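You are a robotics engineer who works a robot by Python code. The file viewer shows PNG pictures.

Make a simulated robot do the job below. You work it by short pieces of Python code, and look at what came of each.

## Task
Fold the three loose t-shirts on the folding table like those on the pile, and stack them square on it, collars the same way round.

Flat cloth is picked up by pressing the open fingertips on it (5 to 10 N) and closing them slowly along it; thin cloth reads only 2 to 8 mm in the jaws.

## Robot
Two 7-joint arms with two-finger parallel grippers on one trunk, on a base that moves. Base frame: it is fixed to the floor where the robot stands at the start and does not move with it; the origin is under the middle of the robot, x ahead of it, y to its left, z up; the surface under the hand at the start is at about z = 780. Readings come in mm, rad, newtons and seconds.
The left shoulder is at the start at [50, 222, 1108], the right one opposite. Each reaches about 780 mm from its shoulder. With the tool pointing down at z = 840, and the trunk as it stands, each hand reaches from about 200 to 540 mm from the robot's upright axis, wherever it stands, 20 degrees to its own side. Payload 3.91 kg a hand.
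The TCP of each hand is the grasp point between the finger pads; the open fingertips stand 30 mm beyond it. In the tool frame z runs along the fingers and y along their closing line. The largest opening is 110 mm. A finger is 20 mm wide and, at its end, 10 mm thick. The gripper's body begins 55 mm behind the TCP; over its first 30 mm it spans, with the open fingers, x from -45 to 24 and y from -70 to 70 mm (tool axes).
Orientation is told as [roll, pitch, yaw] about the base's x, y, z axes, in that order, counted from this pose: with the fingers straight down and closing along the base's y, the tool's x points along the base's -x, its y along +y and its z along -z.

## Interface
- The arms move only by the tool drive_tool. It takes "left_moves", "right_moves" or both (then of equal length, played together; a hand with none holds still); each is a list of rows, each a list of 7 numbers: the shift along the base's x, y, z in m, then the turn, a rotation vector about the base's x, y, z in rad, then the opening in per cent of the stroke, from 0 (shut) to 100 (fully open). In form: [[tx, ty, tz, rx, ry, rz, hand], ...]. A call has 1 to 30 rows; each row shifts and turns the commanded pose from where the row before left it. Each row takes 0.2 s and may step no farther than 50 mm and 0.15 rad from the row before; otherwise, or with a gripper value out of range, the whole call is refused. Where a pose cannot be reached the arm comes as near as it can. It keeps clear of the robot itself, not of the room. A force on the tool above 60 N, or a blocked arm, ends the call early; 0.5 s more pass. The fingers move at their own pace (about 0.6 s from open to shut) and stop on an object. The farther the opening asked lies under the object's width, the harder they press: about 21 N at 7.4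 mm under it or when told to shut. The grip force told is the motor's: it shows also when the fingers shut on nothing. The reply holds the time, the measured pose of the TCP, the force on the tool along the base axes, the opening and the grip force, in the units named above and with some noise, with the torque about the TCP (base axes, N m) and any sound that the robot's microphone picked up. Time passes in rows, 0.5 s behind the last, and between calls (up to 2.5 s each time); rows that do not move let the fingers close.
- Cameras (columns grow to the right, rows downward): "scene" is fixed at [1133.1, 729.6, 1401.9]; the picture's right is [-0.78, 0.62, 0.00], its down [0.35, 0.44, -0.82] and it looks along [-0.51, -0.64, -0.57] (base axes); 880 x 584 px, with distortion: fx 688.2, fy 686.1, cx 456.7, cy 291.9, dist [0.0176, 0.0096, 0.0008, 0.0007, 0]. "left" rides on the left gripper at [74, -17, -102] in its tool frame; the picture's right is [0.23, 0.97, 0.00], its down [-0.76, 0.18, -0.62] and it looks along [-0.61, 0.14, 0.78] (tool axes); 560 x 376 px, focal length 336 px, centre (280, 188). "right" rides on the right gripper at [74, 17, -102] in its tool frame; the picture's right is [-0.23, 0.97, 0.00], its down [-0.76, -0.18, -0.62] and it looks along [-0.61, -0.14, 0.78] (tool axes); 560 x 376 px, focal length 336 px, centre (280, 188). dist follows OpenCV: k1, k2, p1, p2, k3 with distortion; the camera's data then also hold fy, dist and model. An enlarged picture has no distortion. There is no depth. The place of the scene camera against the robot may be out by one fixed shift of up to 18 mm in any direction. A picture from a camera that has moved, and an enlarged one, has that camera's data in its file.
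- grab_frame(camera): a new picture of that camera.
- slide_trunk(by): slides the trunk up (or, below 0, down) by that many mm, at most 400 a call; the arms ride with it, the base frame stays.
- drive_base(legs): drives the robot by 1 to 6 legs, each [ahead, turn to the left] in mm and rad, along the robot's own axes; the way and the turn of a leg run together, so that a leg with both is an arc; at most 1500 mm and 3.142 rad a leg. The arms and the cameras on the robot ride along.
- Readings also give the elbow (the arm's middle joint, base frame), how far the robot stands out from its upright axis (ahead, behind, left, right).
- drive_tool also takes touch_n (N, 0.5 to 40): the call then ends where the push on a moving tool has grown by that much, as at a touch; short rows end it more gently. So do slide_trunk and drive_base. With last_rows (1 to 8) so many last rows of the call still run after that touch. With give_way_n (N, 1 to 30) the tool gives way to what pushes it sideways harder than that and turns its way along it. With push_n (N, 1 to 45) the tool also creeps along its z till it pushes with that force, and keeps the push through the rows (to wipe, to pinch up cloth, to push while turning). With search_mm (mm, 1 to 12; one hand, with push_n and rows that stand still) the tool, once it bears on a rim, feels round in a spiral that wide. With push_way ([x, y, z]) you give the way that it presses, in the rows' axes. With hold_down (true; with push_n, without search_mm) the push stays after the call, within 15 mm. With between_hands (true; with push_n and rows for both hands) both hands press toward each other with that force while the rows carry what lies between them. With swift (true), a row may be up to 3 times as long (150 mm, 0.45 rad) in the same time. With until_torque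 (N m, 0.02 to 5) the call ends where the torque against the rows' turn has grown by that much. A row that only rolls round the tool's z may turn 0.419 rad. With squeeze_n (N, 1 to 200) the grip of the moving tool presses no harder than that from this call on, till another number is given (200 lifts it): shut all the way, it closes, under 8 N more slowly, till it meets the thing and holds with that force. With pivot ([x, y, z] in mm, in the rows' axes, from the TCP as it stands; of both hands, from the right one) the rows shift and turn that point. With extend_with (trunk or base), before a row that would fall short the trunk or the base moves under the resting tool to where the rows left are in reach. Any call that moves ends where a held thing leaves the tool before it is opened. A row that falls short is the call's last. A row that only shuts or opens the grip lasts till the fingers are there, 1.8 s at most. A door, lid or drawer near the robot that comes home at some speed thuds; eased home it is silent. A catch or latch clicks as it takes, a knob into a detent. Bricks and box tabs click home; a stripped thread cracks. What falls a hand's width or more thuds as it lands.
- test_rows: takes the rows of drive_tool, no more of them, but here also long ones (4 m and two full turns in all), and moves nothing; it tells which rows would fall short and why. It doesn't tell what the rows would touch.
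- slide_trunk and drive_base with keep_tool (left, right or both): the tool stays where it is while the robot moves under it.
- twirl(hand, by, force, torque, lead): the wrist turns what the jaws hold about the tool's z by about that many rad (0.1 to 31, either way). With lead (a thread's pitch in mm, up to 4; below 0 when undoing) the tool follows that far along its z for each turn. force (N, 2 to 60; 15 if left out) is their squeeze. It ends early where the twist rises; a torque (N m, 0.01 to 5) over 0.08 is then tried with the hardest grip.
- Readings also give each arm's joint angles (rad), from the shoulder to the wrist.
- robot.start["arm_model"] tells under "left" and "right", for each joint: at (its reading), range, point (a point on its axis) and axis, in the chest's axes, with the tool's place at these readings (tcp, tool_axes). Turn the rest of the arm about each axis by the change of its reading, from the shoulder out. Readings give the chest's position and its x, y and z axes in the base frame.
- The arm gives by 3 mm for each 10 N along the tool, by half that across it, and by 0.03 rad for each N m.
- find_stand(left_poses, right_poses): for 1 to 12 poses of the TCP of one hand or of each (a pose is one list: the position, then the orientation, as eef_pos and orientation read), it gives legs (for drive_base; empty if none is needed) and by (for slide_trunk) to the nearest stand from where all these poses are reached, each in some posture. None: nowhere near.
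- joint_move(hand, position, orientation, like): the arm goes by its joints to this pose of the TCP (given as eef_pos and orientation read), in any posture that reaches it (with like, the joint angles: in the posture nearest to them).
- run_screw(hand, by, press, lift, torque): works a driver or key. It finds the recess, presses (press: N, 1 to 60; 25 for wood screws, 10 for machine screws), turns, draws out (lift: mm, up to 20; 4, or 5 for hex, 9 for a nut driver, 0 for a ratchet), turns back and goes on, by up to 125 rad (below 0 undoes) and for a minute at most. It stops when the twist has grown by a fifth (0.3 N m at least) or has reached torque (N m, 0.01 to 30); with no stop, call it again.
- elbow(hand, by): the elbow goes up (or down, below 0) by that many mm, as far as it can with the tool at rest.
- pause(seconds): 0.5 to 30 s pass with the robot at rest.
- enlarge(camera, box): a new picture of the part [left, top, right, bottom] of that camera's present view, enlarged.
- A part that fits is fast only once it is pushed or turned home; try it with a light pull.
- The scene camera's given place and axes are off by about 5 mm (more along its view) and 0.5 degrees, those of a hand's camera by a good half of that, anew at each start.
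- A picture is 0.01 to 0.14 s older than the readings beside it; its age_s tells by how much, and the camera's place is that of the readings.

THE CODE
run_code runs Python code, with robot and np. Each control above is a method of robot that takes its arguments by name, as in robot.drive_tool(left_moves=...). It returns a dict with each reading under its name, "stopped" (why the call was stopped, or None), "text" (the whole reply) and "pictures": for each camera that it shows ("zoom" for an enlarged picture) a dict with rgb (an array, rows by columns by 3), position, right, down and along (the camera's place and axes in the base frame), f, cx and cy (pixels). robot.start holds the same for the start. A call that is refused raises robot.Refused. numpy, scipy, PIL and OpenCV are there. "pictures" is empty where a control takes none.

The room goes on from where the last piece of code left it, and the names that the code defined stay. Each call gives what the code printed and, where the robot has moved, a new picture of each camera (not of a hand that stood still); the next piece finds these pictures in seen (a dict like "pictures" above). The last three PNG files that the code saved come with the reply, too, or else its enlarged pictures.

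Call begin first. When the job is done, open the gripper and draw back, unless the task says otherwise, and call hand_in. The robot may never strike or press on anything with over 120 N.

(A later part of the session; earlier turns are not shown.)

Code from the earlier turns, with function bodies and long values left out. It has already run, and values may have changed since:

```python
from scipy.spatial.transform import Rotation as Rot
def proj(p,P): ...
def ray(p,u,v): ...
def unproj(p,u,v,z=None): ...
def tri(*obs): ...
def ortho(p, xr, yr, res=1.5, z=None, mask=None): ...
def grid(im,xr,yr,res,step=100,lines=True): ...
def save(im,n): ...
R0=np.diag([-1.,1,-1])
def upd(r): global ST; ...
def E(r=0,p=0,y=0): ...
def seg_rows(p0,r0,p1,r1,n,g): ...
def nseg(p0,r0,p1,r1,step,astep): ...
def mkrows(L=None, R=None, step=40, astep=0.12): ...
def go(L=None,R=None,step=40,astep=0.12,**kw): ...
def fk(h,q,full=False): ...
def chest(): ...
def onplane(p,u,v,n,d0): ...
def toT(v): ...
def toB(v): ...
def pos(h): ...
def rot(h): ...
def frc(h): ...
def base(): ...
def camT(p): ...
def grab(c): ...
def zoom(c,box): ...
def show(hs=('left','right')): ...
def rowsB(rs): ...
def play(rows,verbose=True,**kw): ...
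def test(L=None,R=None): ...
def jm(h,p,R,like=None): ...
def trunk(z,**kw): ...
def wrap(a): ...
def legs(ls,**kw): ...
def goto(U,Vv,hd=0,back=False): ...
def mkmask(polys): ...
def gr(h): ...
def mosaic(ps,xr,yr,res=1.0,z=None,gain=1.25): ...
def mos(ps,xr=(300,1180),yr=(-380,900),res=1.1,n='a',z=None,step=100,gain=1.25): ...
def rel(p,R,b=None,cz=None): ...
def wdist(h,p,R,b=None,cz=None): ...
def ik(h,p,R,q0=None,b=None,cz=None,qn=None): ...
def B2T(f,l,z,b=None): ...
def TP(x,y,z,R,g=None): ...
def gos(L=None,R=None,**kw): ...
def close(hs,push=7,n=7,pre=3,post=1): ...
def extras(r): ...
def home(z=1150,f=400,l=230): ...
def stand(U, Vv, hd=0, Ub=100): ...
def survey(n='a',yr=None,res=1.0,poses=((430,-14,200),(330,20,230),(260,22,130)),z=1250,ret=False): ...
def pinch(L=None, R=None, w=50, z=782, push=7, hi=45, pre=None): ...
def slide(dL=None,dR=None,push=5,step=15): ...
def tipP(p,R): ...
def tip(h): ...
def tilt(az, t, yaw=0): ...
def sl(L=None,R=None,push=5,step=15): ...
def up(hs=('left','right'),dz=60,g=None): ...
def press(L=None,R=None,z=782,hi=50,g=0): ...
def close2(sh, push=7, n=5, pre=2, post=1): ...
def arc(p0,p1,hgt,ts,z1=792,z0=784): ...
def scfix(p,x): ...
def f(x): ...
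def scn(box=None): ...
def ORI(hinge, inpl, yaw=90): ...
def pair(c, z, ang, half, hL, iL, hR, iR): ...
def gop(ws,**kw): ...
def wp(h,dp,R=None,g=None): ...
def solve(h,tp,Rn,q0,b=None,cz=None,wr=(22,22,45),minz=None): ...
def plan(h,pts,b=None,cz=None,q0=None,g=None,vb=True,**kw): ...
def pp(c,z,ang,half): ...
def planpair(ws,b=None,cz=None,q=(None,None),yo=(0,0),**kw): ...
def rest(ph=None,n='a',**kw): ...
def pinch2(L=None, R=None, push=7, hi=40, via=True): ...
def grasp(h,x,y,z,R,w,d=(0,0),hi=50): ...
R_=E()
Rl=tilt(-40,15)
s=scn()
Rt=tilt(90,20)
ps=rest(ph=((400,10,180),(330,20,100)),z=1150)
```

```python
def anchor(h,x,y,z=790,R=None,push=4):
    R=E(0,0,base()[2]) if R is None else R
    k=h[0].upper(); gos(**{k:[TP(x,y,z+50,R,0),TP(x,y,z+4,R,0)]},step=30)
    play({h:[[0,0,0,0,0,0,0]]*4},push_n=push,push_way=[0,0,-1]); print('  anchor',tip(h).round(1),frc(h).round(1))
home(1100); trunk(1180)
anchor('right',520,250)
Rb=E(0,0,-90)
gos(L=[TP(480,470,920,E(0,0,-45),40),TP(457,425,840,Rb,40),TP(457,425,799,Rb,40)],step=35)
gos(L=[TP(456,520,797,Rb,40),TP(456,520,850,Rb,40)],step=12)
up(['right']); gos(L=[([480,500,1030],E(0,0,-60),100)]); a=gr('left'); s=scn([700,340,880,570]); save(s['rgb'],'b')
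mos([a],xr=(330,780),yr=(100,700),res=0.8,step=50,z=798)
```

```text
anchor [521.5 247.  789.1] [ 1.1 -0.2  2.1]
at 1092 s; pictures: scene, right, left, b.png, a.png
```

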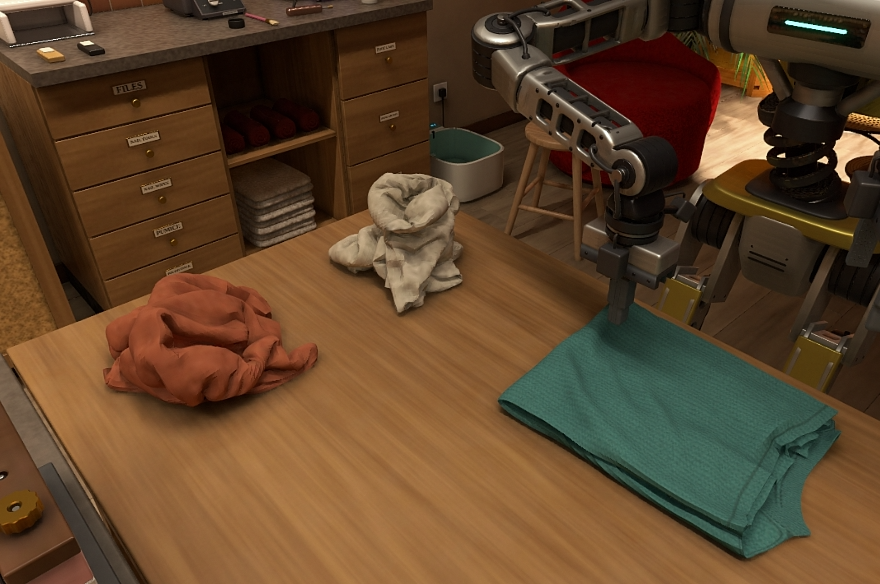

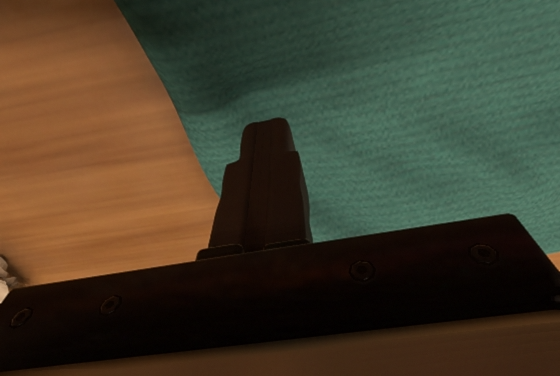

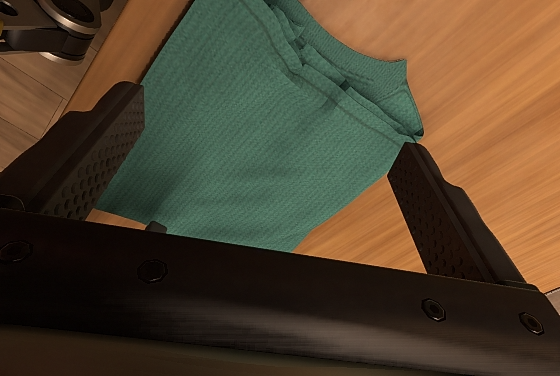

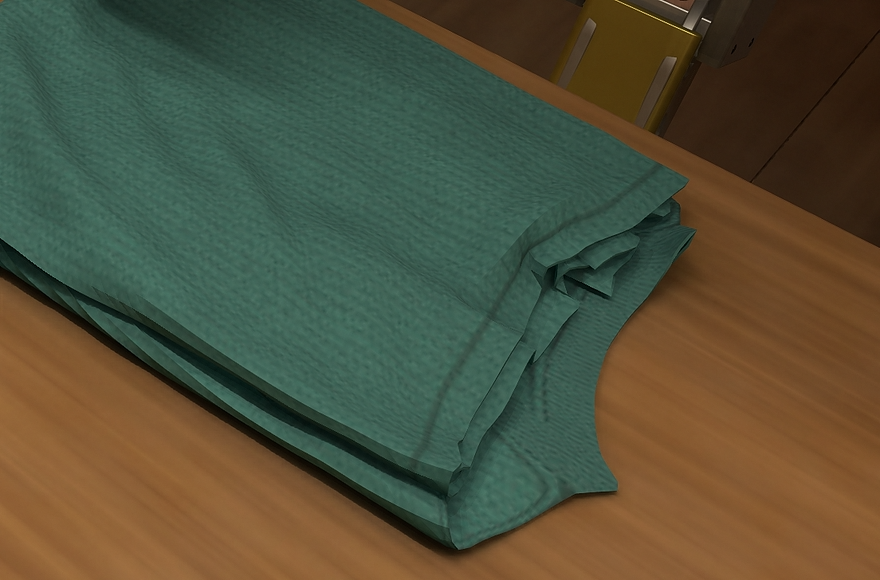

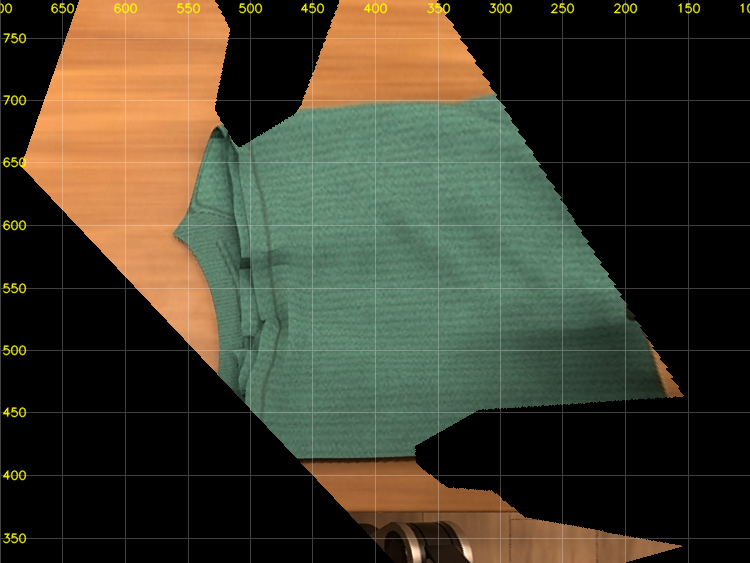

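```python
home(1100); stand(105,358); trunk(1090)
def spin(c0,c1,a0,da,r,n=8,push=4,z=792,yaw0=None):
    c0=np.array(c0,float); c1=np.array(c1,float); y0=-da/2 if yaw0 is None else yaw0
    def P(t,s): 
        a=np.radians(a0+da*t); p=c0+(c1-c0)*t+s*r*np.array([np.cos(a),np.sin(a)]); return (p[0],p[1],E(0,0,y0+da*t))
    press(L=(*P(0,1),z),R=(*P(0,-1),z))
    play({h:[[0,0,0,0,0,0,0]]*3 for h in('left','right')},push_n=push,push_way=[0,0,-1])
    W={k:[TP(*P(t,s)[:2],tip(h)[2],P(t,s)[2],0) for t in np.linspace(0,1,n+1)[1:]] for k,h,s in(('L','left',1),('R','right',-1))}
    gos(**W,step=22,astep=0.1,push_n=push,push_way=[0,0,-1]); show()
spin((556,358),(520,358),47,85.5,115)
up(); ps=rest(ph=((400,15,180),(300,22,100)),z=1150); mos(ps,xr=(250,780),yr=(100,620),res=0.7,step=50,z=798)
```

```text
base [101.8 361.   -0.3]
left pos [443.8 443.8 820.8] ori [-0.2 -0.1 43.1] F [2.7 0.8 3.2] w 0.0 gf 16.7 elb [ 415.  729. 1056.] q [ 1.42  0.58 -1.72  2.08  1.34 -1.43  2.28]
right pos [599.5 273.6 819.2] ori [-0.   0.1 42.8] F [-1.1 -1.1  4. ] w 0.1 gf 16.4 elb [ 437.   45. 1064.] q [ 1.46  0.38 -1.7   1.39  1.5  -1.38  0.27]
t 1114.7 base [101.8 361.   -0.3] chestz 1098.4 stopped None 03:41
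at 1123 s; pictures: scene, right, left, a.png
```

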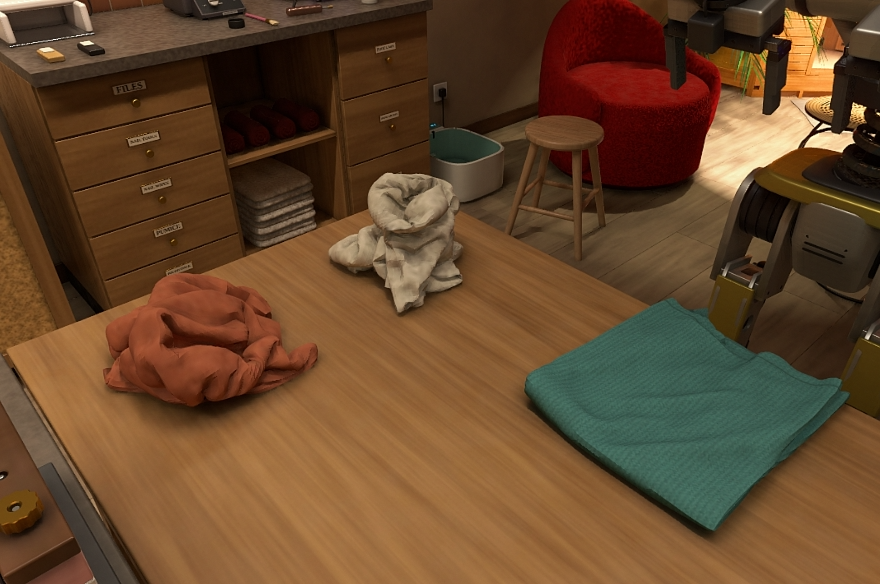

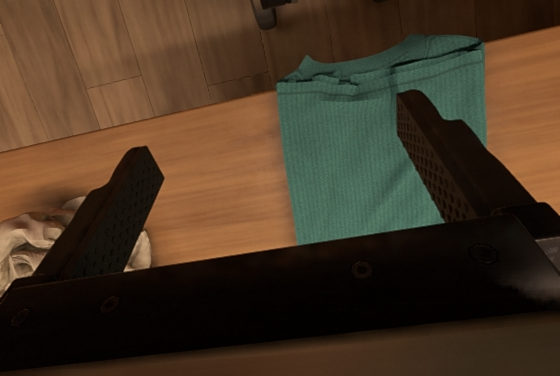

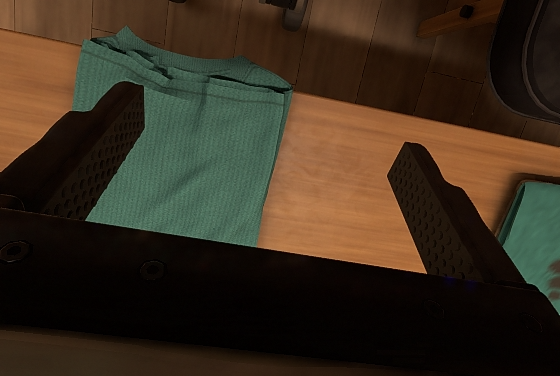

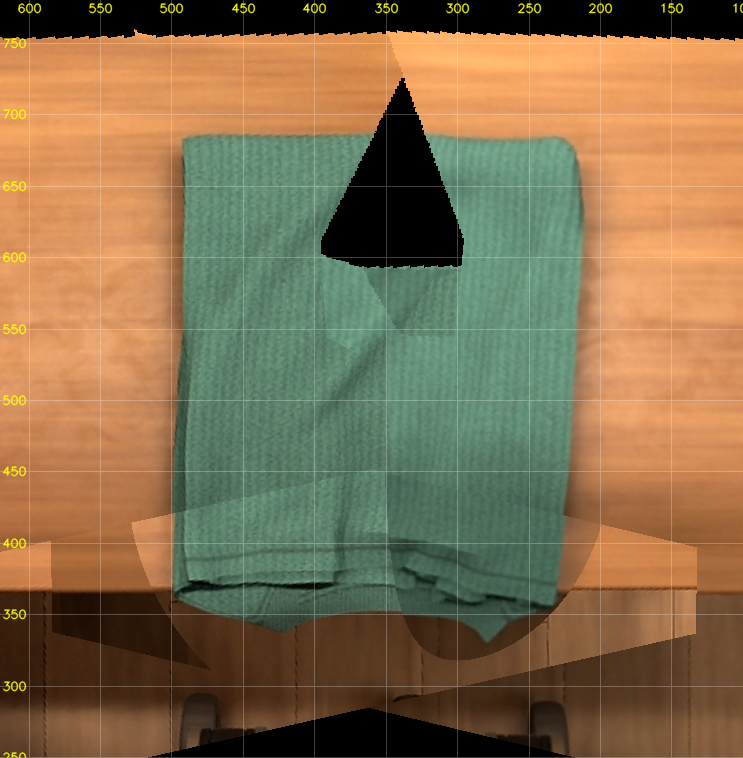

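```python
home(1100); trunk(1090)
press(L=(470,455,E(),792),R=(470,260,E(),792))
sl(L=[(470,455),(419,455)],R=[(470,260),(423,260)],push=4,step=12)
up(); home(1000); legs([[-270,0]]); 
def ORL(hinge,inpl): return ORI(hinge,inpl,90)*Rot.from_euler('z',180,degrees=True)
def TC(x,y,z,R,g=None):
    T=R.as_matrix()@R0; return (np.array([x,y,z],float)-30*T[:,2],R,g)
def tipc(h): return pos(h)+30*(rot(h).as_matrix()@R0)[:,2]
CL,CR=ORL(80,15),ORI(80,38,90)
print((CL.as_matrix()@R0).T,(CR.as_matrix()@R0).T)
gos(L=[TP(260,520,900,E(0,0,-80),80),TC(270,480,860,ORL(45,15),80),TC(250,455,790,CL,80)],R=[TP(260,150,900,E(0,0,70),80),TC(270,190,860,ORI(45,38,90),80),TC(260,190,790,CR,80)]); show()
s=scn(); a=gr('left'); b=gr('right')
```

```text
left tip [419.9 453.7 792.2] F [0.7 0.3 2.2]
  right tip [423.5 259.9 789.2] F [ 1.7 -0.3  1.2]
[[-0.25  0.97  0.04]
 [ 0.17 -0.    0.98]
 [ 0.95  0.26 -0.17]] [[ 0.61 -0.79 -0.11]
 [-0.17 -0.   -0.98]
 [ 0.78  0.62 -0.14]]
NOT MOVED left hand would fall short: row 3 (row 3: joint 3, 6 at its end (1 is at the shoulder); short by 8.0 mm and 0.052 rad; another posture of the arm reaches the last pose; with extend_with the robot looks for a place from which the rows are in reach)
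Traceback (most recent call last):
  File "code100", line 11, in <module>
    gos(L=[TP(260,520,900,E(0,0,-80),80),TC(270,480,860,ORL(45,15),80),TC(250,455,790,CL,80)],R=[TP(260,150,900,E(0,0,70),80),TC(270,190,860,ORI(45,38,90),80),TC(260,190,790,CR,80)]); show()
    ~~~^^^^^^^^^^^^^^^^^^^^^^^^^^^^^^^^^^^^^^^^^^^^^^^^^^^^^^^^^^^^^^^^^^^^^^^^^^^^^^^^^^^^^^^^^^^^^^^^^^^^^^^^^^^^^^^^^^^^^^^^^^^^^^^^^^^^^^^^^^^^^^^^^^^^^^^^^^^^^^^^^^^^^^^^^^^^^^^
  File "code26", line 8, in gos
    print('NOT MOVED',r['text']); raise RuntimeError('reach')
                                  ^^^^^^^^^^^^^^^^^^^^^^^^^^^
RuntimeError: reach
at 1137 s; pictures: scene, right, left
```

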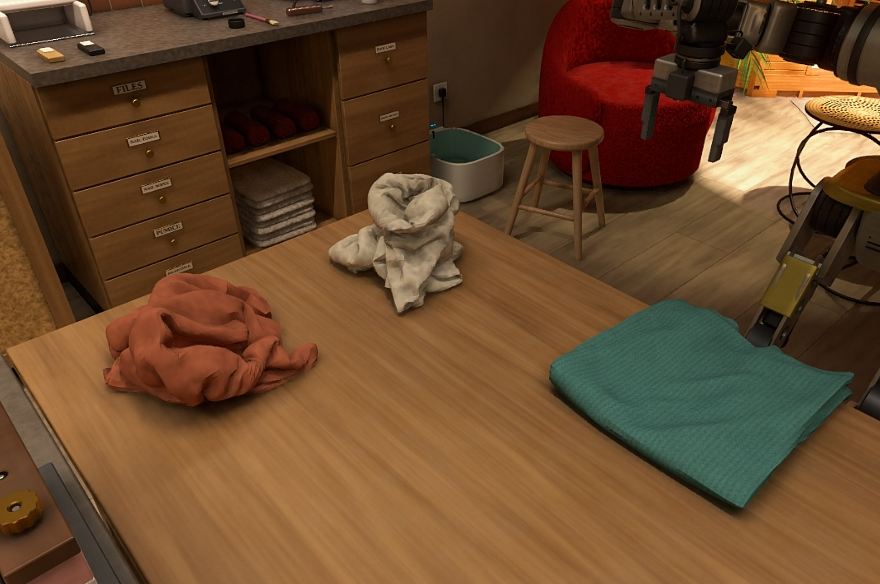

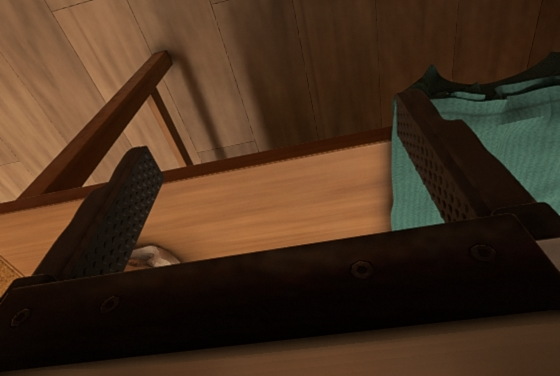

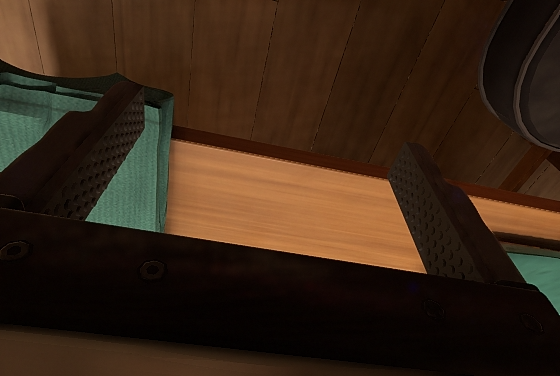

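```python
s=scn(); print('behind',[unproj(s,*q,0).round(0) for q in [(812,272),(850,305),(780,215),(578,260),(603,228)]])
legs([[-70,0]]); trunk(1030)
CL,CR=ORL(75,12),ORI(75,38,90)
gos(L=[TP(220,520,900,E(0,0,-80),80),TC(250,480,860,ORL(45,12),80),TC(255,457,795,CL,80)],R=[TP(220,150,900,E(0,0,70),80),TC(250,190,860,ORI(45,38,90),80),TC(265,195,795,CR,80)]); show()
s=scn(); a=gr('left'); b=gr('right')
```

```text
behind [array([-1263.,   -49.,     0.]), array([-1150.,   133.,     0.]), array([-1606.,  -340.,     0.]), array([-693., -692.,    0.]), array([-965., -781.,    0.])]
left pos [226.4 451.3 800.5] ori [ 75.3   2.9 -78.3] F [ 0.4  0.1 -0.7] w 88.2 gf 0.1 elb [100. 662. 989.] q [ 1.46  0.32 -2.13  2.04  0.08 -1.88  0.56]
right pos [245.1 176.8 800.6] ori [-78.2  -9.2 127.2] F [0.5 0.8 0.1] w 88.0 gf 0.0 elb [-123. -114.  894.] q [ 0.38  1.09 -0.82  1.98  0.3  -0.06 -0.7 ]
t 1145.3 base [-236.4  362.5   -0.6] chestz 1028.6 stopped None 03:44
at 1145 s; pictures: scene, right, left
```

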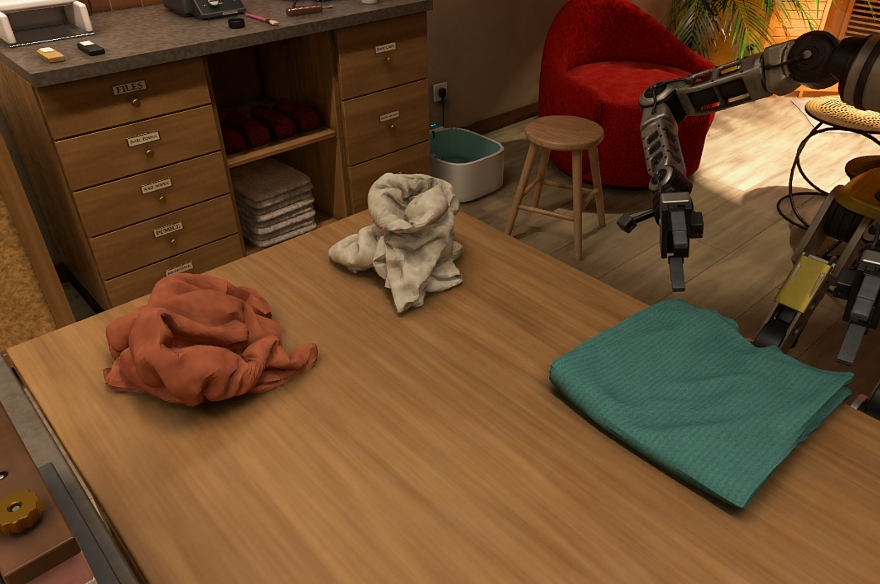

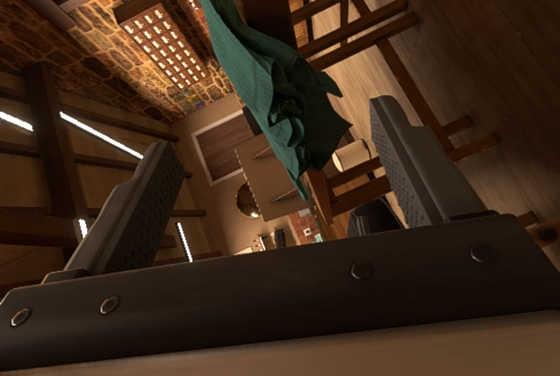

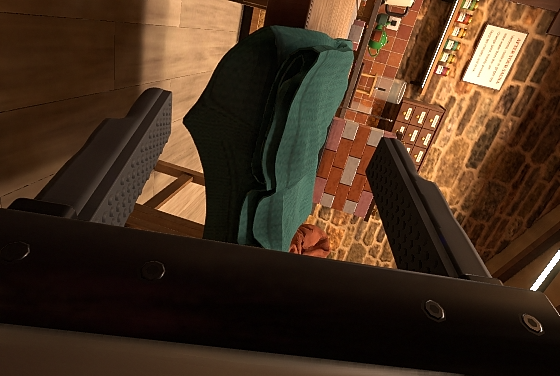

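```python
print('left tip',tri((a,184,121),(b,351,123)))
print('right tip',onplane(b,343,97,[0,1,0],280))
print('left top corner',tri((a,351,43),(s,852,373)),'left shoulder corner',onplane(a,246,36,[0,1,0],497))
def up_(p,k,n):
    im=np.rot90(p['rgb'],k); return np.clip(im*1.5,0,255).astype(np.uint8)
z1=zoom('left',[150,0,390,260]); z2=zoom('right',[190,0,400,230])
save(up_(z1,1,0),'a'); save(up_(z2,-1,0),'b')
```

```text
left tip (array([342.5, 422.7, 713.4]), [5.9, 5.9])
right tip [312. 280. 744.]
left top corner (array([349. , 494.8, 812. ]), [6.9, 6.9]) left shoulder corner [214. 497. 783.]
at 1145 s; pictures: a.png, b.png
```

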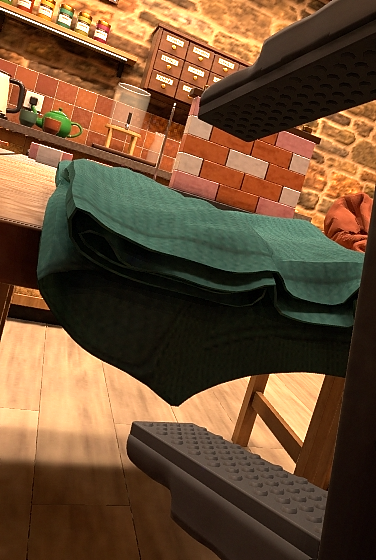

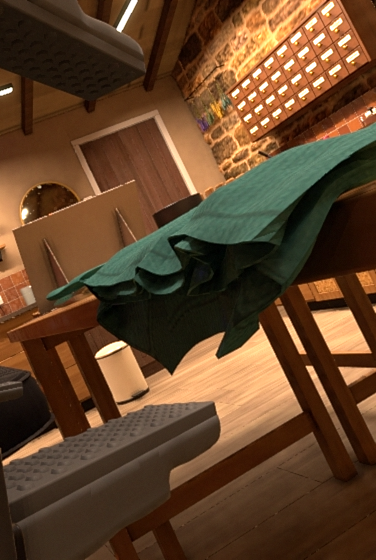

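```python
PL,PR=ORL(40,10),ORI(40,25,90)
gos(L=[TC(270,457,880,ORL(55,12),0)],R=[TC(280,215,880,ORI(55,30,90),0)])
press(L=(440,450,PL,795),R=(440,265,PR,793))
sl(L=[(440,450),(458,450)],R=[(440,265),(461,265)],push=4,step=8)
up(dz=70)
gos(L=[TC(270,457,880,ORL(55,12),80),TC(275,461,785,CL,80)],R=[TC(280,215,880,ORI(55,30,90),80),TC(275,202,785,CR,80)]); show()
s=scn(); a=gr('left'); b=gr('right')
z1=zoom('left',[150,0,430,260]); z2=zoom('right',[150,0,430,260])
save(np.hstack([up_(z1,1,0),up_(z2,-1,0)]),'a')
```

```text
left tip [458.1 448.9 792.3] F [-0.9  0.5  0.7]
  right tip [462.4 263.8 790.6] F [-0.2  0.1  1. ]
left pos [247.4 454.2 792.1] ori [ 75.3   3.4 -78.2] F [ 0.6 -0.6 -1.2] w 88.5 gf 0.1 elb [100. 660. 985.] q [ 1.44  0.32 -2.13  1.95  0.05 -1.8   0.54]
right pos [254.  184.8 790.1] ori [-78.2  -9.  126.9] F [ 0.1  0.2 -0.2] w 87.9 gf 0.0 elb [-113. -107.  883.] q [ 0.4   1.03 -0.86  1.92  0.21 -0.07 -0.65]
t 1154.6 base [-236.4  362.5   -0.6] chestz 1032.7 stopped None 03:46
at 1155 s; pictures: scene, right, left, a.png
```

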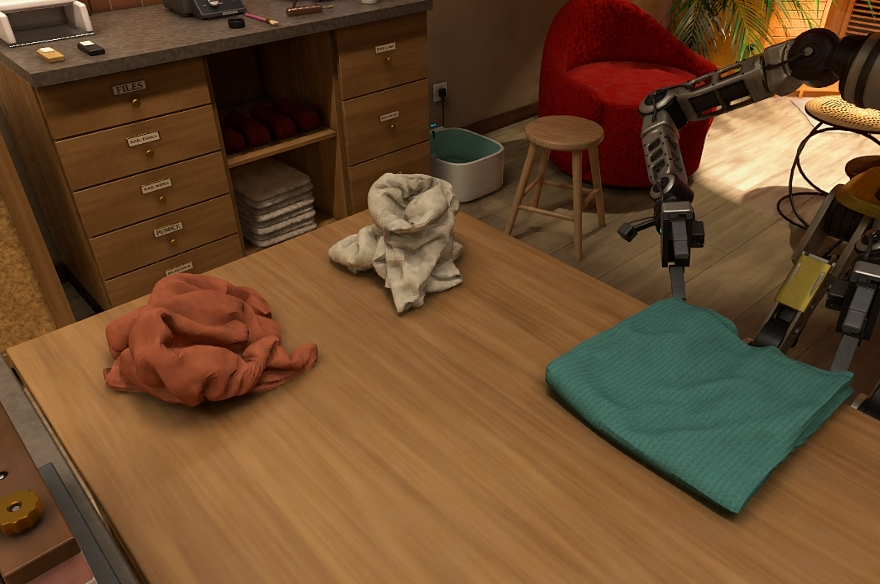

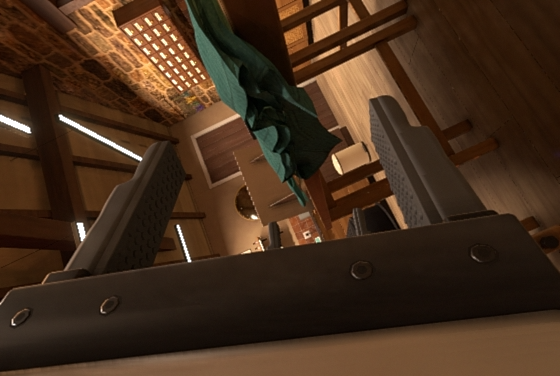

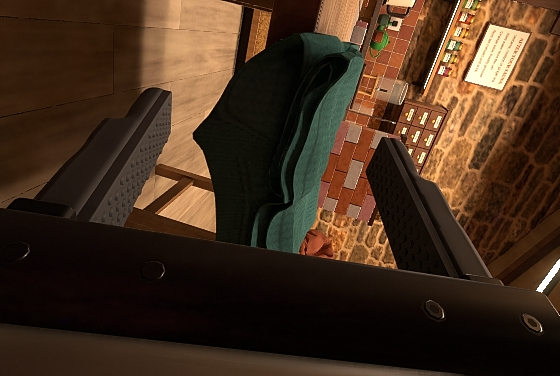

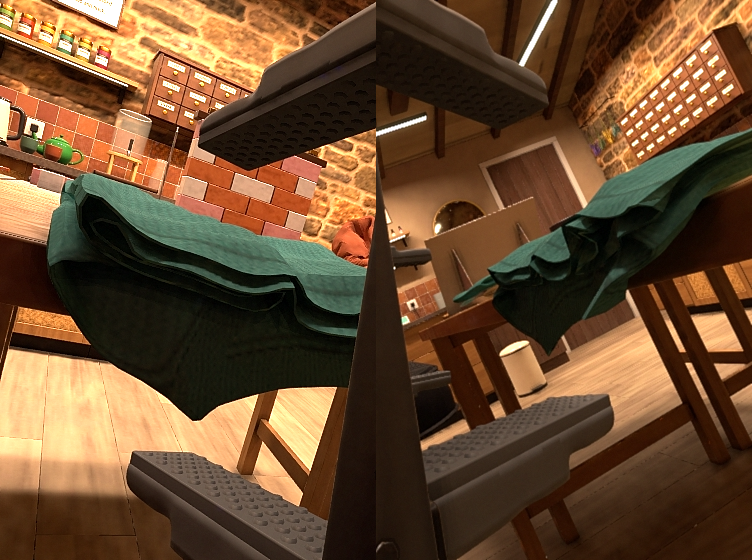

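```python
CL,CR=ORL(88,10),ORI(88,36,90)
gos(L=[TC(310,468,776,ORL(84,10),100),TC(358,477,776,CL,100)],R=[TC(310,222,776,CR,100),TC(354,256,776,CR,100)],step=12); show()
gos(L=[TC(355,477,831,CL,100)],R=[TC(351,255,831,CR,100)],step=8); show()
z1=zoom('left',[60,0,400,240]); z2=zoom('right',[180,0,520,240])
save(np.hstack([up_(z1,1,0),up_(z2,-1,0)]),'a'); save(scn([640,250,880,450])['rgb'],'b')
```

```text
left pos [329.3 471.1 775.5] ori [ 88.    0.4 -80.1] F [ 0.1 -0.2  0.7] w 110.0 gf 0.1 elb [ 98. 660. 961.] q [ 1.37  0.32 -2.18  1.6  -0.21 -1.59  0.65]
right pos [330.3 238.5 777.6] ori [-88.3  -1.3 125.9] F [0.8 0.2 0.4] w 109.9 gf 0.1 elb [-67. -26. 815.] q [ 0.46  0.63 -0.78  1.58  0.01  0.04 -0.8 ]
t 1156.9 base [-236.4  362.5   -0.6] chestz 1030.4 stopped None 03:47
left pos [325.4 470.6 833.3] ori [ 88.    0.4 -80.1] F [-0.9 -0.1 -0.2] w 110.0 gf 0.0 elb [ 95. 680. 996.] q [ 1.48  0.39 -2.12  1.77 -0.15 -1.62  0.55]
right pos [325.4 238.2 830.4] ori [-88.4  -1.3 125.9] F [-0.5 -0.3  0.1] w 109.9 gf 0.1 elb [-57. -48. 838.] q [ 0.55  0.73 -0.83  1.73  0.07 -0.1  -0.74]
t 1158.9 base [-236.4  362.5   -0.6] chestz 1030.4 stopped None 03:48
at 1159 s; pictures: scene, right, left, a.png, b.png
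```

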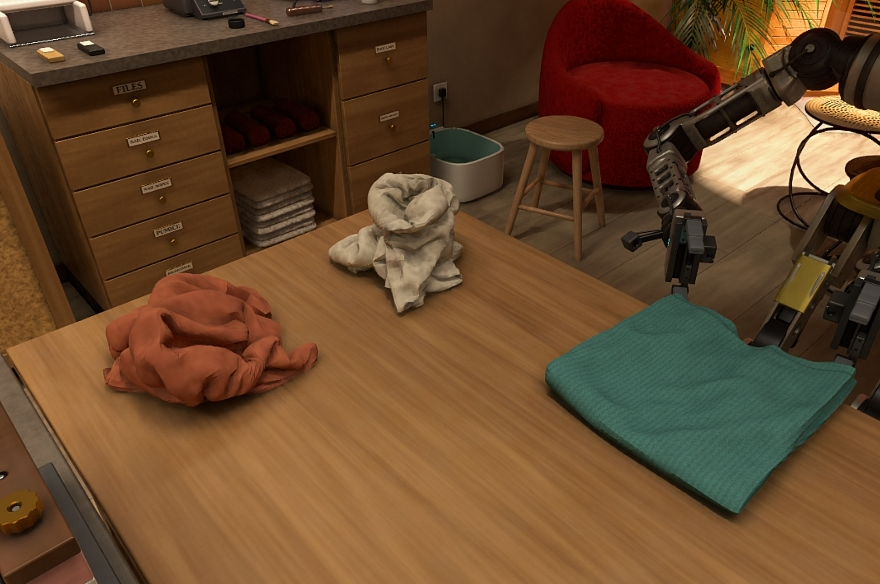

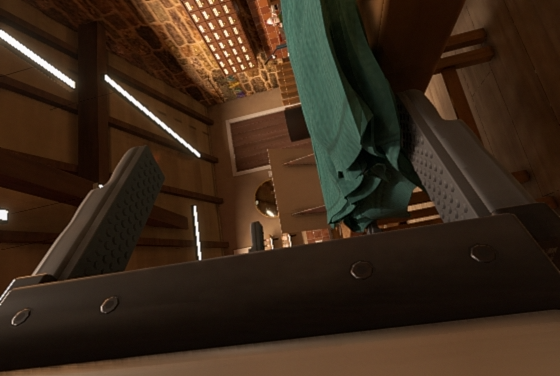

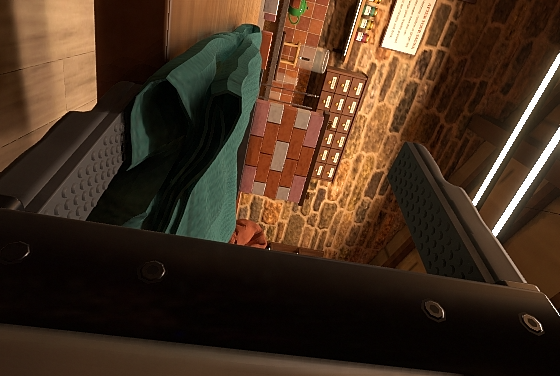

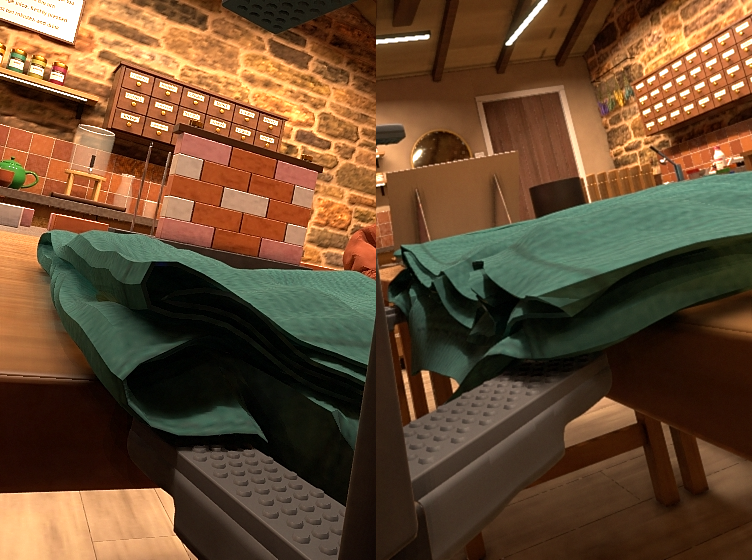

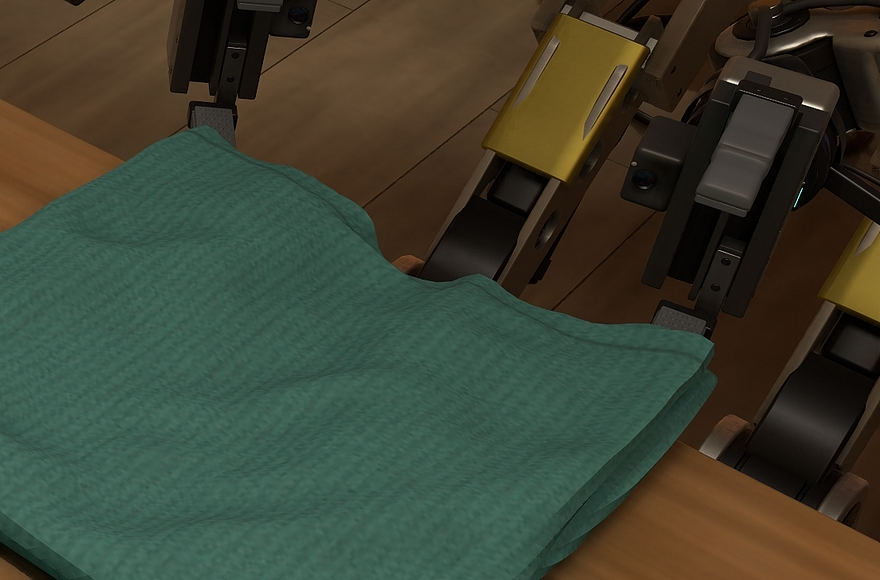

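```python
gos(L=[TC(359,478,834,CL,100)],R=[TC(355,257,834,CR,100)],step=8)
n=7; rows={h:[[0,0,-0.049/n,0,0,0,float(g)] for g in np.linspace(100,8,n+1)[1:]]+[[0,0,0,0,0,0,0]]*2 for h in('left','right')}
play(rows); show()
gos(L=[TC(365,478,860,ORL(75,10),0)],R=[TC(361,257,860,ORI(75,36,90),0)],step=12); show()
z1=zoom('left',[130,0,430,240]); z2=zoom('right',[130,0,430,240])
save(np.hstack([up_(z1,1,0),up_(z2,-1,0)]),'a')
```

```text
left pos [328.7 472.2 785. ] ori [ 88.2   0.4 -80. ] F [ 0.7 -0.2  0.5] w 7.6 gf 17.8 elb [ 95. 663. 964.] q [ 1.39  0.33 -2.17  1.63 -0.2  -1.6   0.63]
right pos [331.3 238.7 786.5] ori [-88.2  -1.  126.2] F [-0.4 -0.1 -1. ] w 6.7 gf 8.4 elb [-65. -28. 819.] q [ 0.48  0.65 -0.8   1.59  0.02  0.02 -0.78]
t 1166.7 base [-236.4  362.5   -0.6] chestz 1031.7 stopped None 03:50
left pos [336.6 475.2 869.9] ori [ 75.3   2.2 -80.2] F [ 1.1 -0.1 -0.1] w 7.6 gf 17.8 elb [  90.  696. 1040.] q [ 1.64  0.44 -2.03  1.84  0.18 -1.48  0.39]
right pos [337.1 238.7 866.8] ori [-78.1  -8.7 125.1] F [ 0.5 -0.2 -0.4] w 6.7 gf 8.2 elb [-18. -76. 916.] q [ 0.94  0.86 -1.16  1.78  0.42 -0.28 -0.66]
t 1168.7 base [-236.4  362.5   -0.6] chestz 1031.3 stopped None 03:50
at 1169 s; pictures: scene, right, left, a.png
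```

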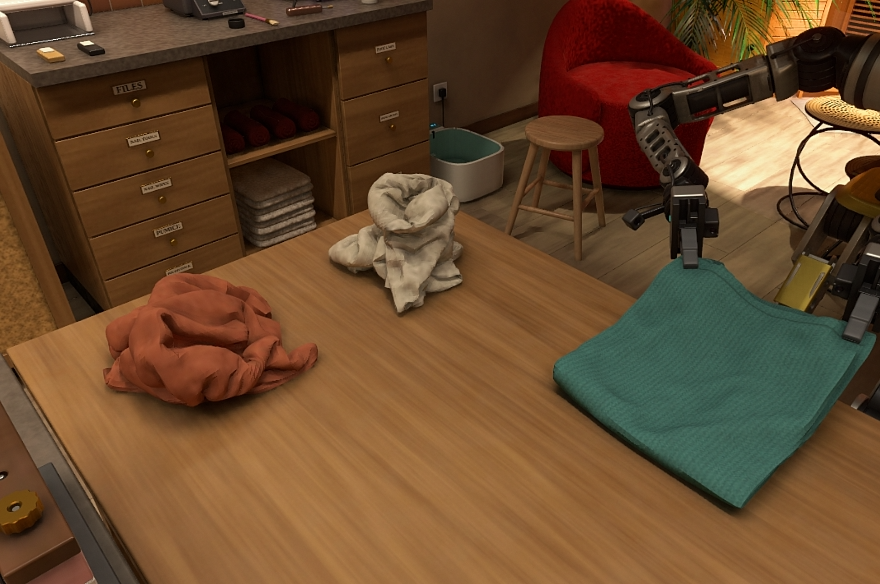

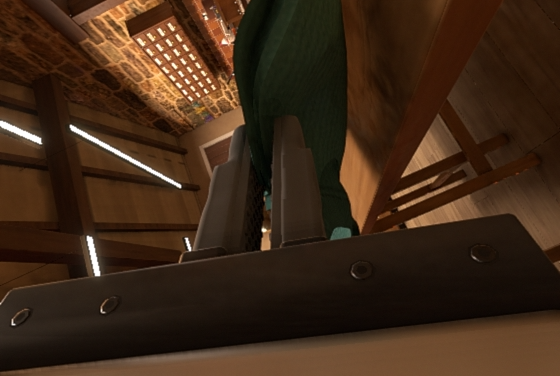

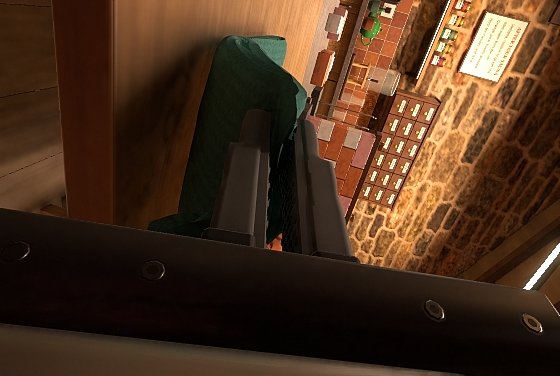

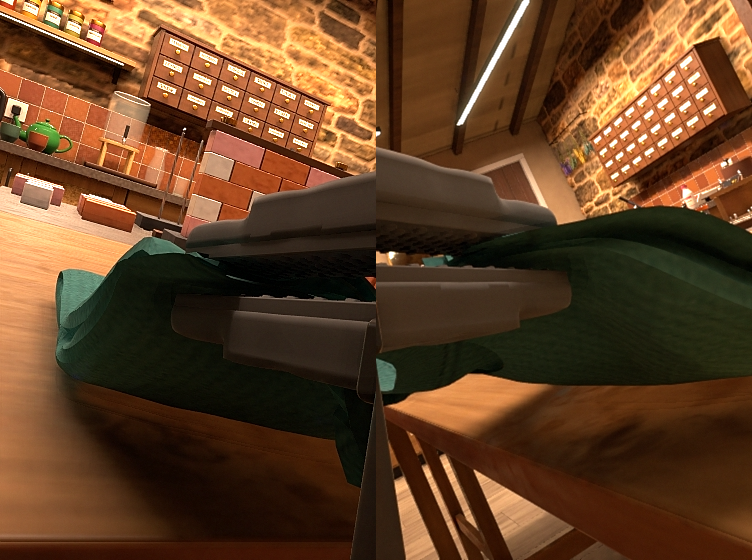

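```python
def pk(U,Vc,z,hg,half=111,il=10,ir=36,ang=0,hgR=None):
    Rz=E(0,0,ang); d=Rz.apply([0,1,0])
    return TC(U+half*d[0],Vc+half*d[1],z,Rz*ORL(hg,il),0),TC(U-half*d[0],Vc-half*d[1],z,Rz*ORI(hg if hgR is None else hgR,ir,90),0)
gop([pk(390,367,950,55,112)],step=15); trunk(1240); show()
gop([pk(330,365,1170,35,112),pk(230,363,1180,10,112)],step=20); show()
save(scn([640,0,880,400])['rgb'],'a')
```

```text
left pos [ 365.6  472.6 1175.1] ori [ 55.2   5.6 -81.9] F [ 0.2 -0.6 -0.3] w 7.2 gf 17.3 elb [  83.  696. 1314.] q [ 1.87  0.45 -1.82  1.65  0.85 -1.34 -0.12]
right pos [ 371.1  237.5 1173.1] ori [-60.6 -19.8 120.5] F [0.3 0.2 0.7] w 6.7 gf 8.1 elb [  28.  -61. 1254.] q [ 1.65  0.81 -1.6   1.61  1.51 -0.5  -1.05]
t 1173.8 base [-236.4  362.5   -0.6] chestz 1237.7 stopped None 03:52
left pos [ 224.8  470.4 1208.5] ori [ 10.   10.1 -88.5] F [ 0.6 -0.9 -0.3] w 7.4 gf 17.8 elb [  73.  698. 1344.] q [ 1.97  0.45 -1.59  1.62  1.71 -1.8  -0.41]
right pos [ 225.8  233.9 1204.9] ori [-12.1 -35.7  97.6] F [ 0.1 -0.2 -1.6] w 6.6 gf 7.5 elb [   4.  -80. 1293.] q [ 1.82  0.9  -1.52  1.75  2.08 -1.21 -0.79]
t 1176.2 base [-236.4  362.5   -0.6] chestz 1239.7 stopped None 03:52
at 1176 s; pictures: scene, right, left, a.png
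```

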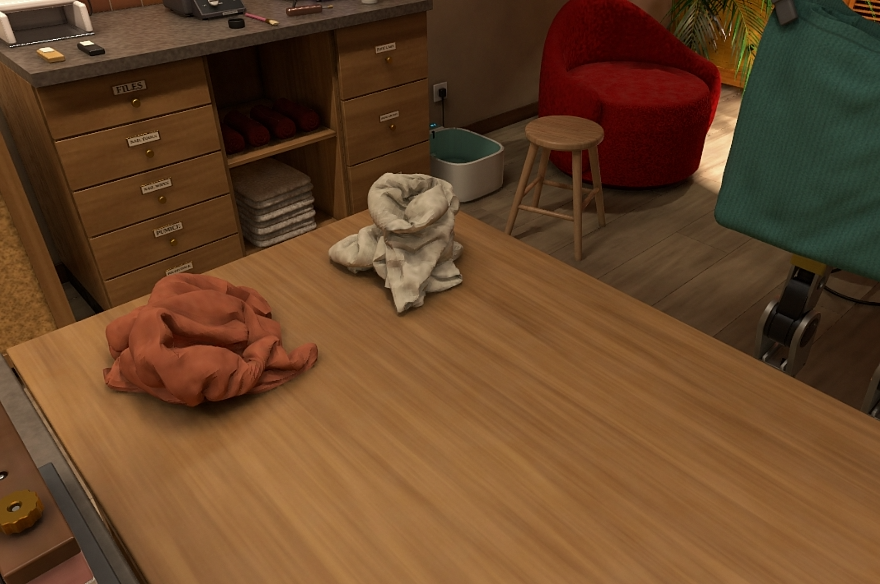

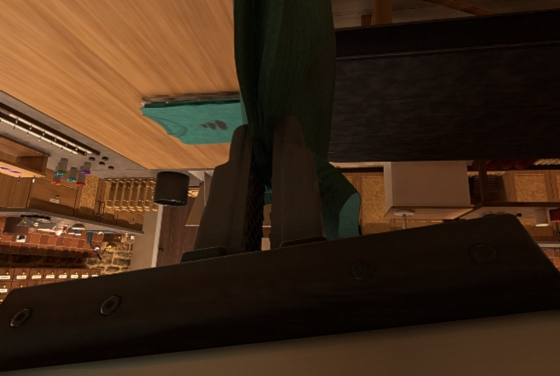

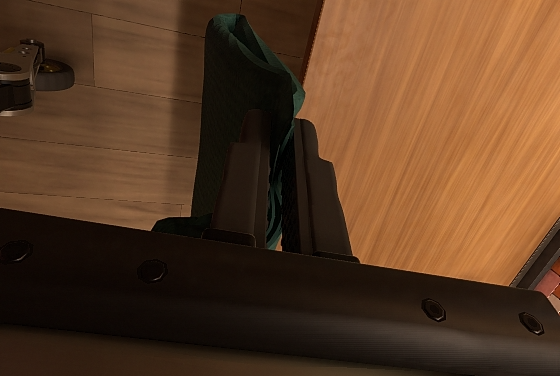

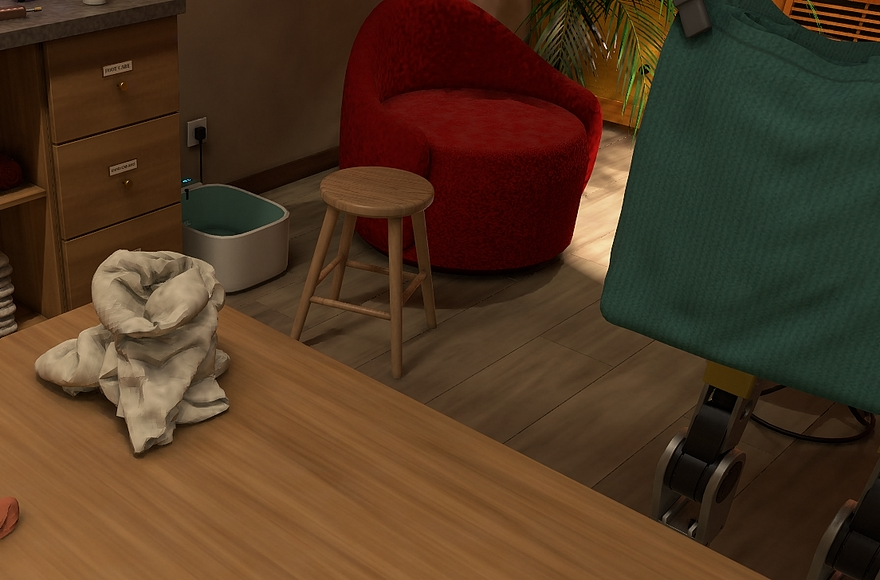

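```python
s=scn(); print('bottom',onplane(s,720,225,[1,0,0],235),onplane(s,878,277,[1,0,0],235))
goto(55,565,13); legs([[(166-base()[0])/np.cos(np.radians(13)),0]]); show()
VC=1017
gop([pk(540,860,1180,10,112,ang=6),pk(430,VC,1170,5,112)],step=20); go(L=[(None,None,0)],R=[(None,None,0)]); show()
```

```text
bottom [235. 224. 879.] [235. 451. 892.]
left pos [ 592.2  799.5 1207.9] ori [ 10.1  10.  -75.2] F [-0.2  0.1 -1.7] w 7.4 gf 17.6 elb [ 390.  984. 1351.] q [ 1.97  0.45 -1.59  1.61  1.7  -1.81 -0.4 ]
right pos [ 645.7  570.9 1204.6] ori [-12.1 -35.7 110.8] F [ 0.5  0.9 -1.6] w 6.4 gf 7.5 elb [ 503.  214. 1294.] q [ 1.81  0.9  -1.51  1.75  2.08 -1.21 -0.79]
t 1185.8 base [166.1 591.8  12.7] chestz 1240.6 stopped None 03:54
left pos [ 426.7 1125.1 1200.3] ori [  5.    9.8 -89.1] F [ 0.7 -1.  -0.5] w 7.4 gf 17.2 elb [ 148. 1114. 1265.] q [ 2.08  1.45 -1.62  1.8   1.55 -1.93 -1.47]
right pos [ 427.5  886.9 1192. ] ori [ -6.3 -35.8  93.8] F [ 0.2  0.2 -0.5] w 6.3 gf 7.3 elb [ 503.  502. 1372.] q [ 2.05 -0.14 -1.61  1.63  1.67 -0.91  0.5 ]
t 1191.3 base [166.7 592.   12.7] chestz 1239.2 stopped None 03:56
at 1191 s; pictures: scene, right, left
```

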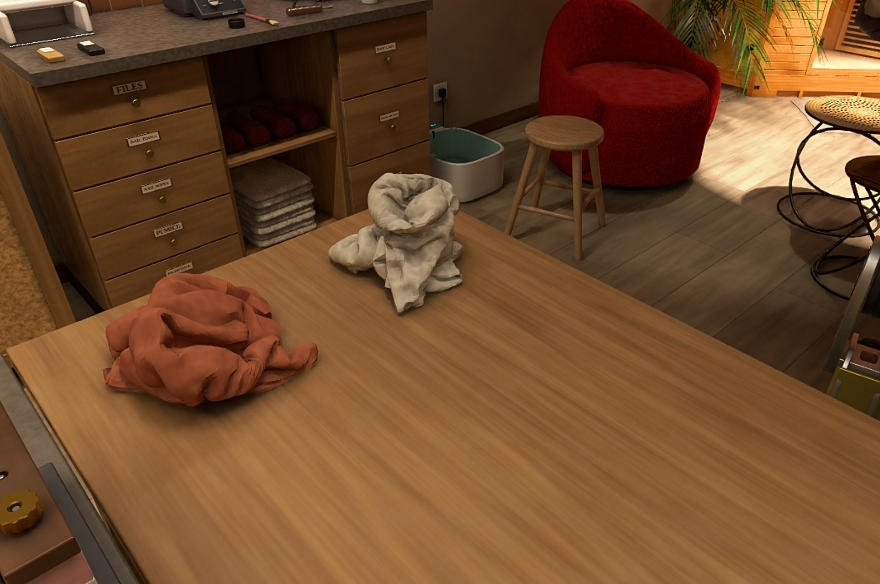

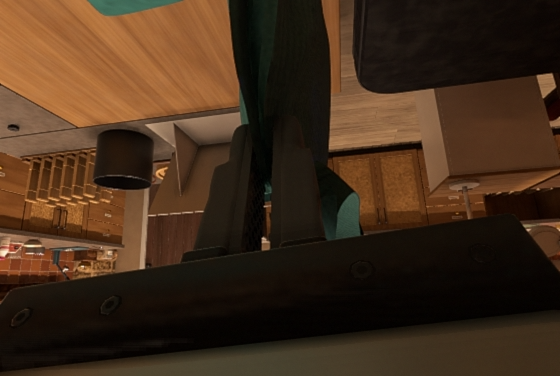

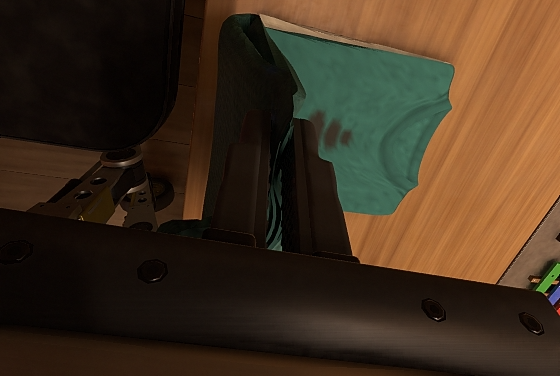

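```python
a=camT(seen['left']); print([unproj(a,*q,877).round(0) for q in [(224,16),(258,14)]],'pile',[unproj(a,*q,814).round(0) for q in [(270,26),(453,64),(393,213)]])
VC=1018
gop([pk(432,VC,1112,5,112),pk(462,VC,1085,0,112),pk(520,VC,1040,0,112)],step=12); a=gr('left')
trunk(1130,keep_tool='both')
gop([pk(590,VC,975,0,112)],step=12); show(); save(a['rgb'],'a')
```

```text
[array([ 394., 1155.,  877.]), array([ 431., 1166.,  877.])] pile [array([ 454., 1153.,  814.]), array([ 737., 1164.,  814.]), array([752., 891., 814.])]
left pos [ 591.  1125.3 1000.6] ori [ -0.   10.4 -90.4] F [ 0.5  0.1 -1.2] w 7.4 gf 17.5 elb [ 300. 1080. 1173.] q [ 1.8   0.93 -1.77  1.2   1.52 -1.61 -1.54]
right pos [588.9 888.6 998.2] ori [ -0.1 -36.4  90. ] F [-0.3  1.4 -0.7] w 6.3 gf 8.1 elb [ 541.  491. 1165.] q [ 1.68 -0.08 -1.67  1.18  1.78 -0.88 -0.13]
t 1200.6 base [166.7 592.   12.7] chestz 1133.9 stopped None 03:58
at 1201 s; pictures: scene, right, left, a.png
```

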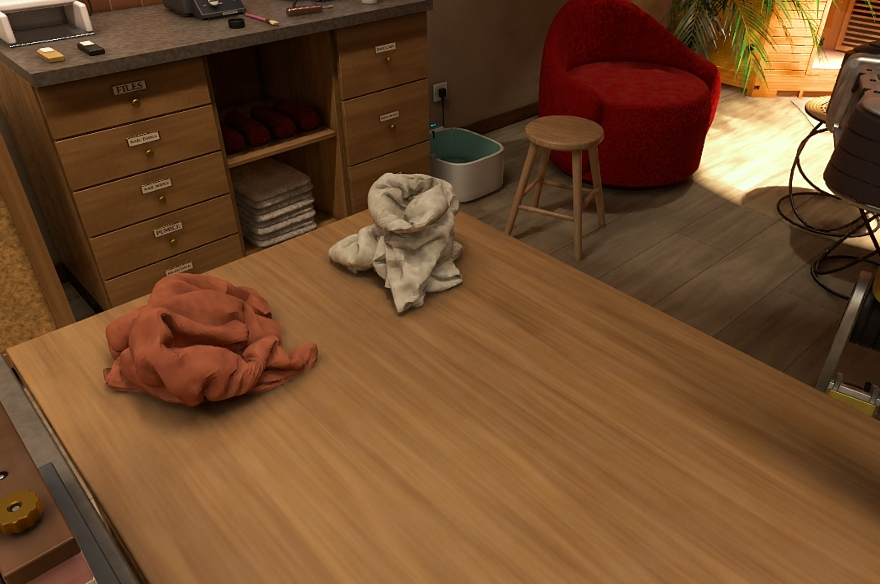

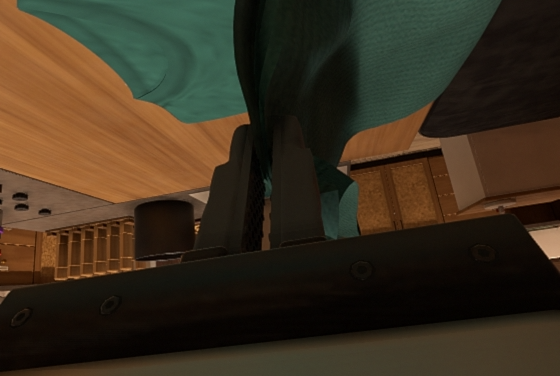

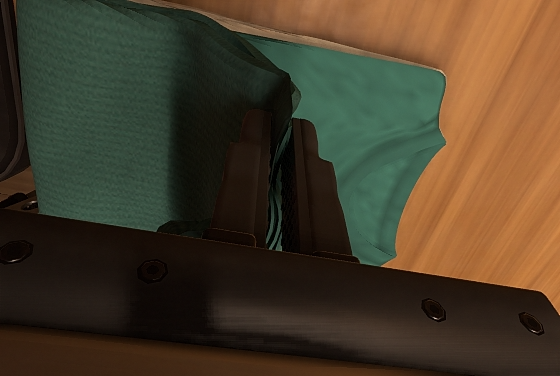

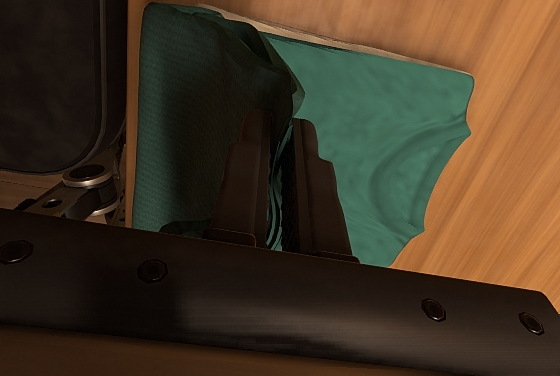

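```python
import inspect
show()
print(seen.keys())
```

```text
left pos [ 591.  1125.3 1000.6] ori [ -0.   10.4 -90.4] F [ 0.5  0.1 -1.2] w 7.4 gf 17.5 elb [ 300. 1080. 1173.] q [ 1.8   0.93 -1.77  1.2   1.52 -1.61 -1.54]
right pos [588.9 888.6 998.2] ori [ -0.1 -36.4  90. ] F [-0.3  1.4 -0.7] w 6.3 gf 8.1 elb [ 541.  491. 1165.] q [ 1.68 -0.08 -1.67  1.18  1.78 -0.88 -0.13]
t 1200.6 base [166.7 592.   12.7] chestz 1133.9 stopped None 03:59
dict_keys(['scene', 'right', 'left'])
at 1201 s; pictures: none, as the robot has not moved
```

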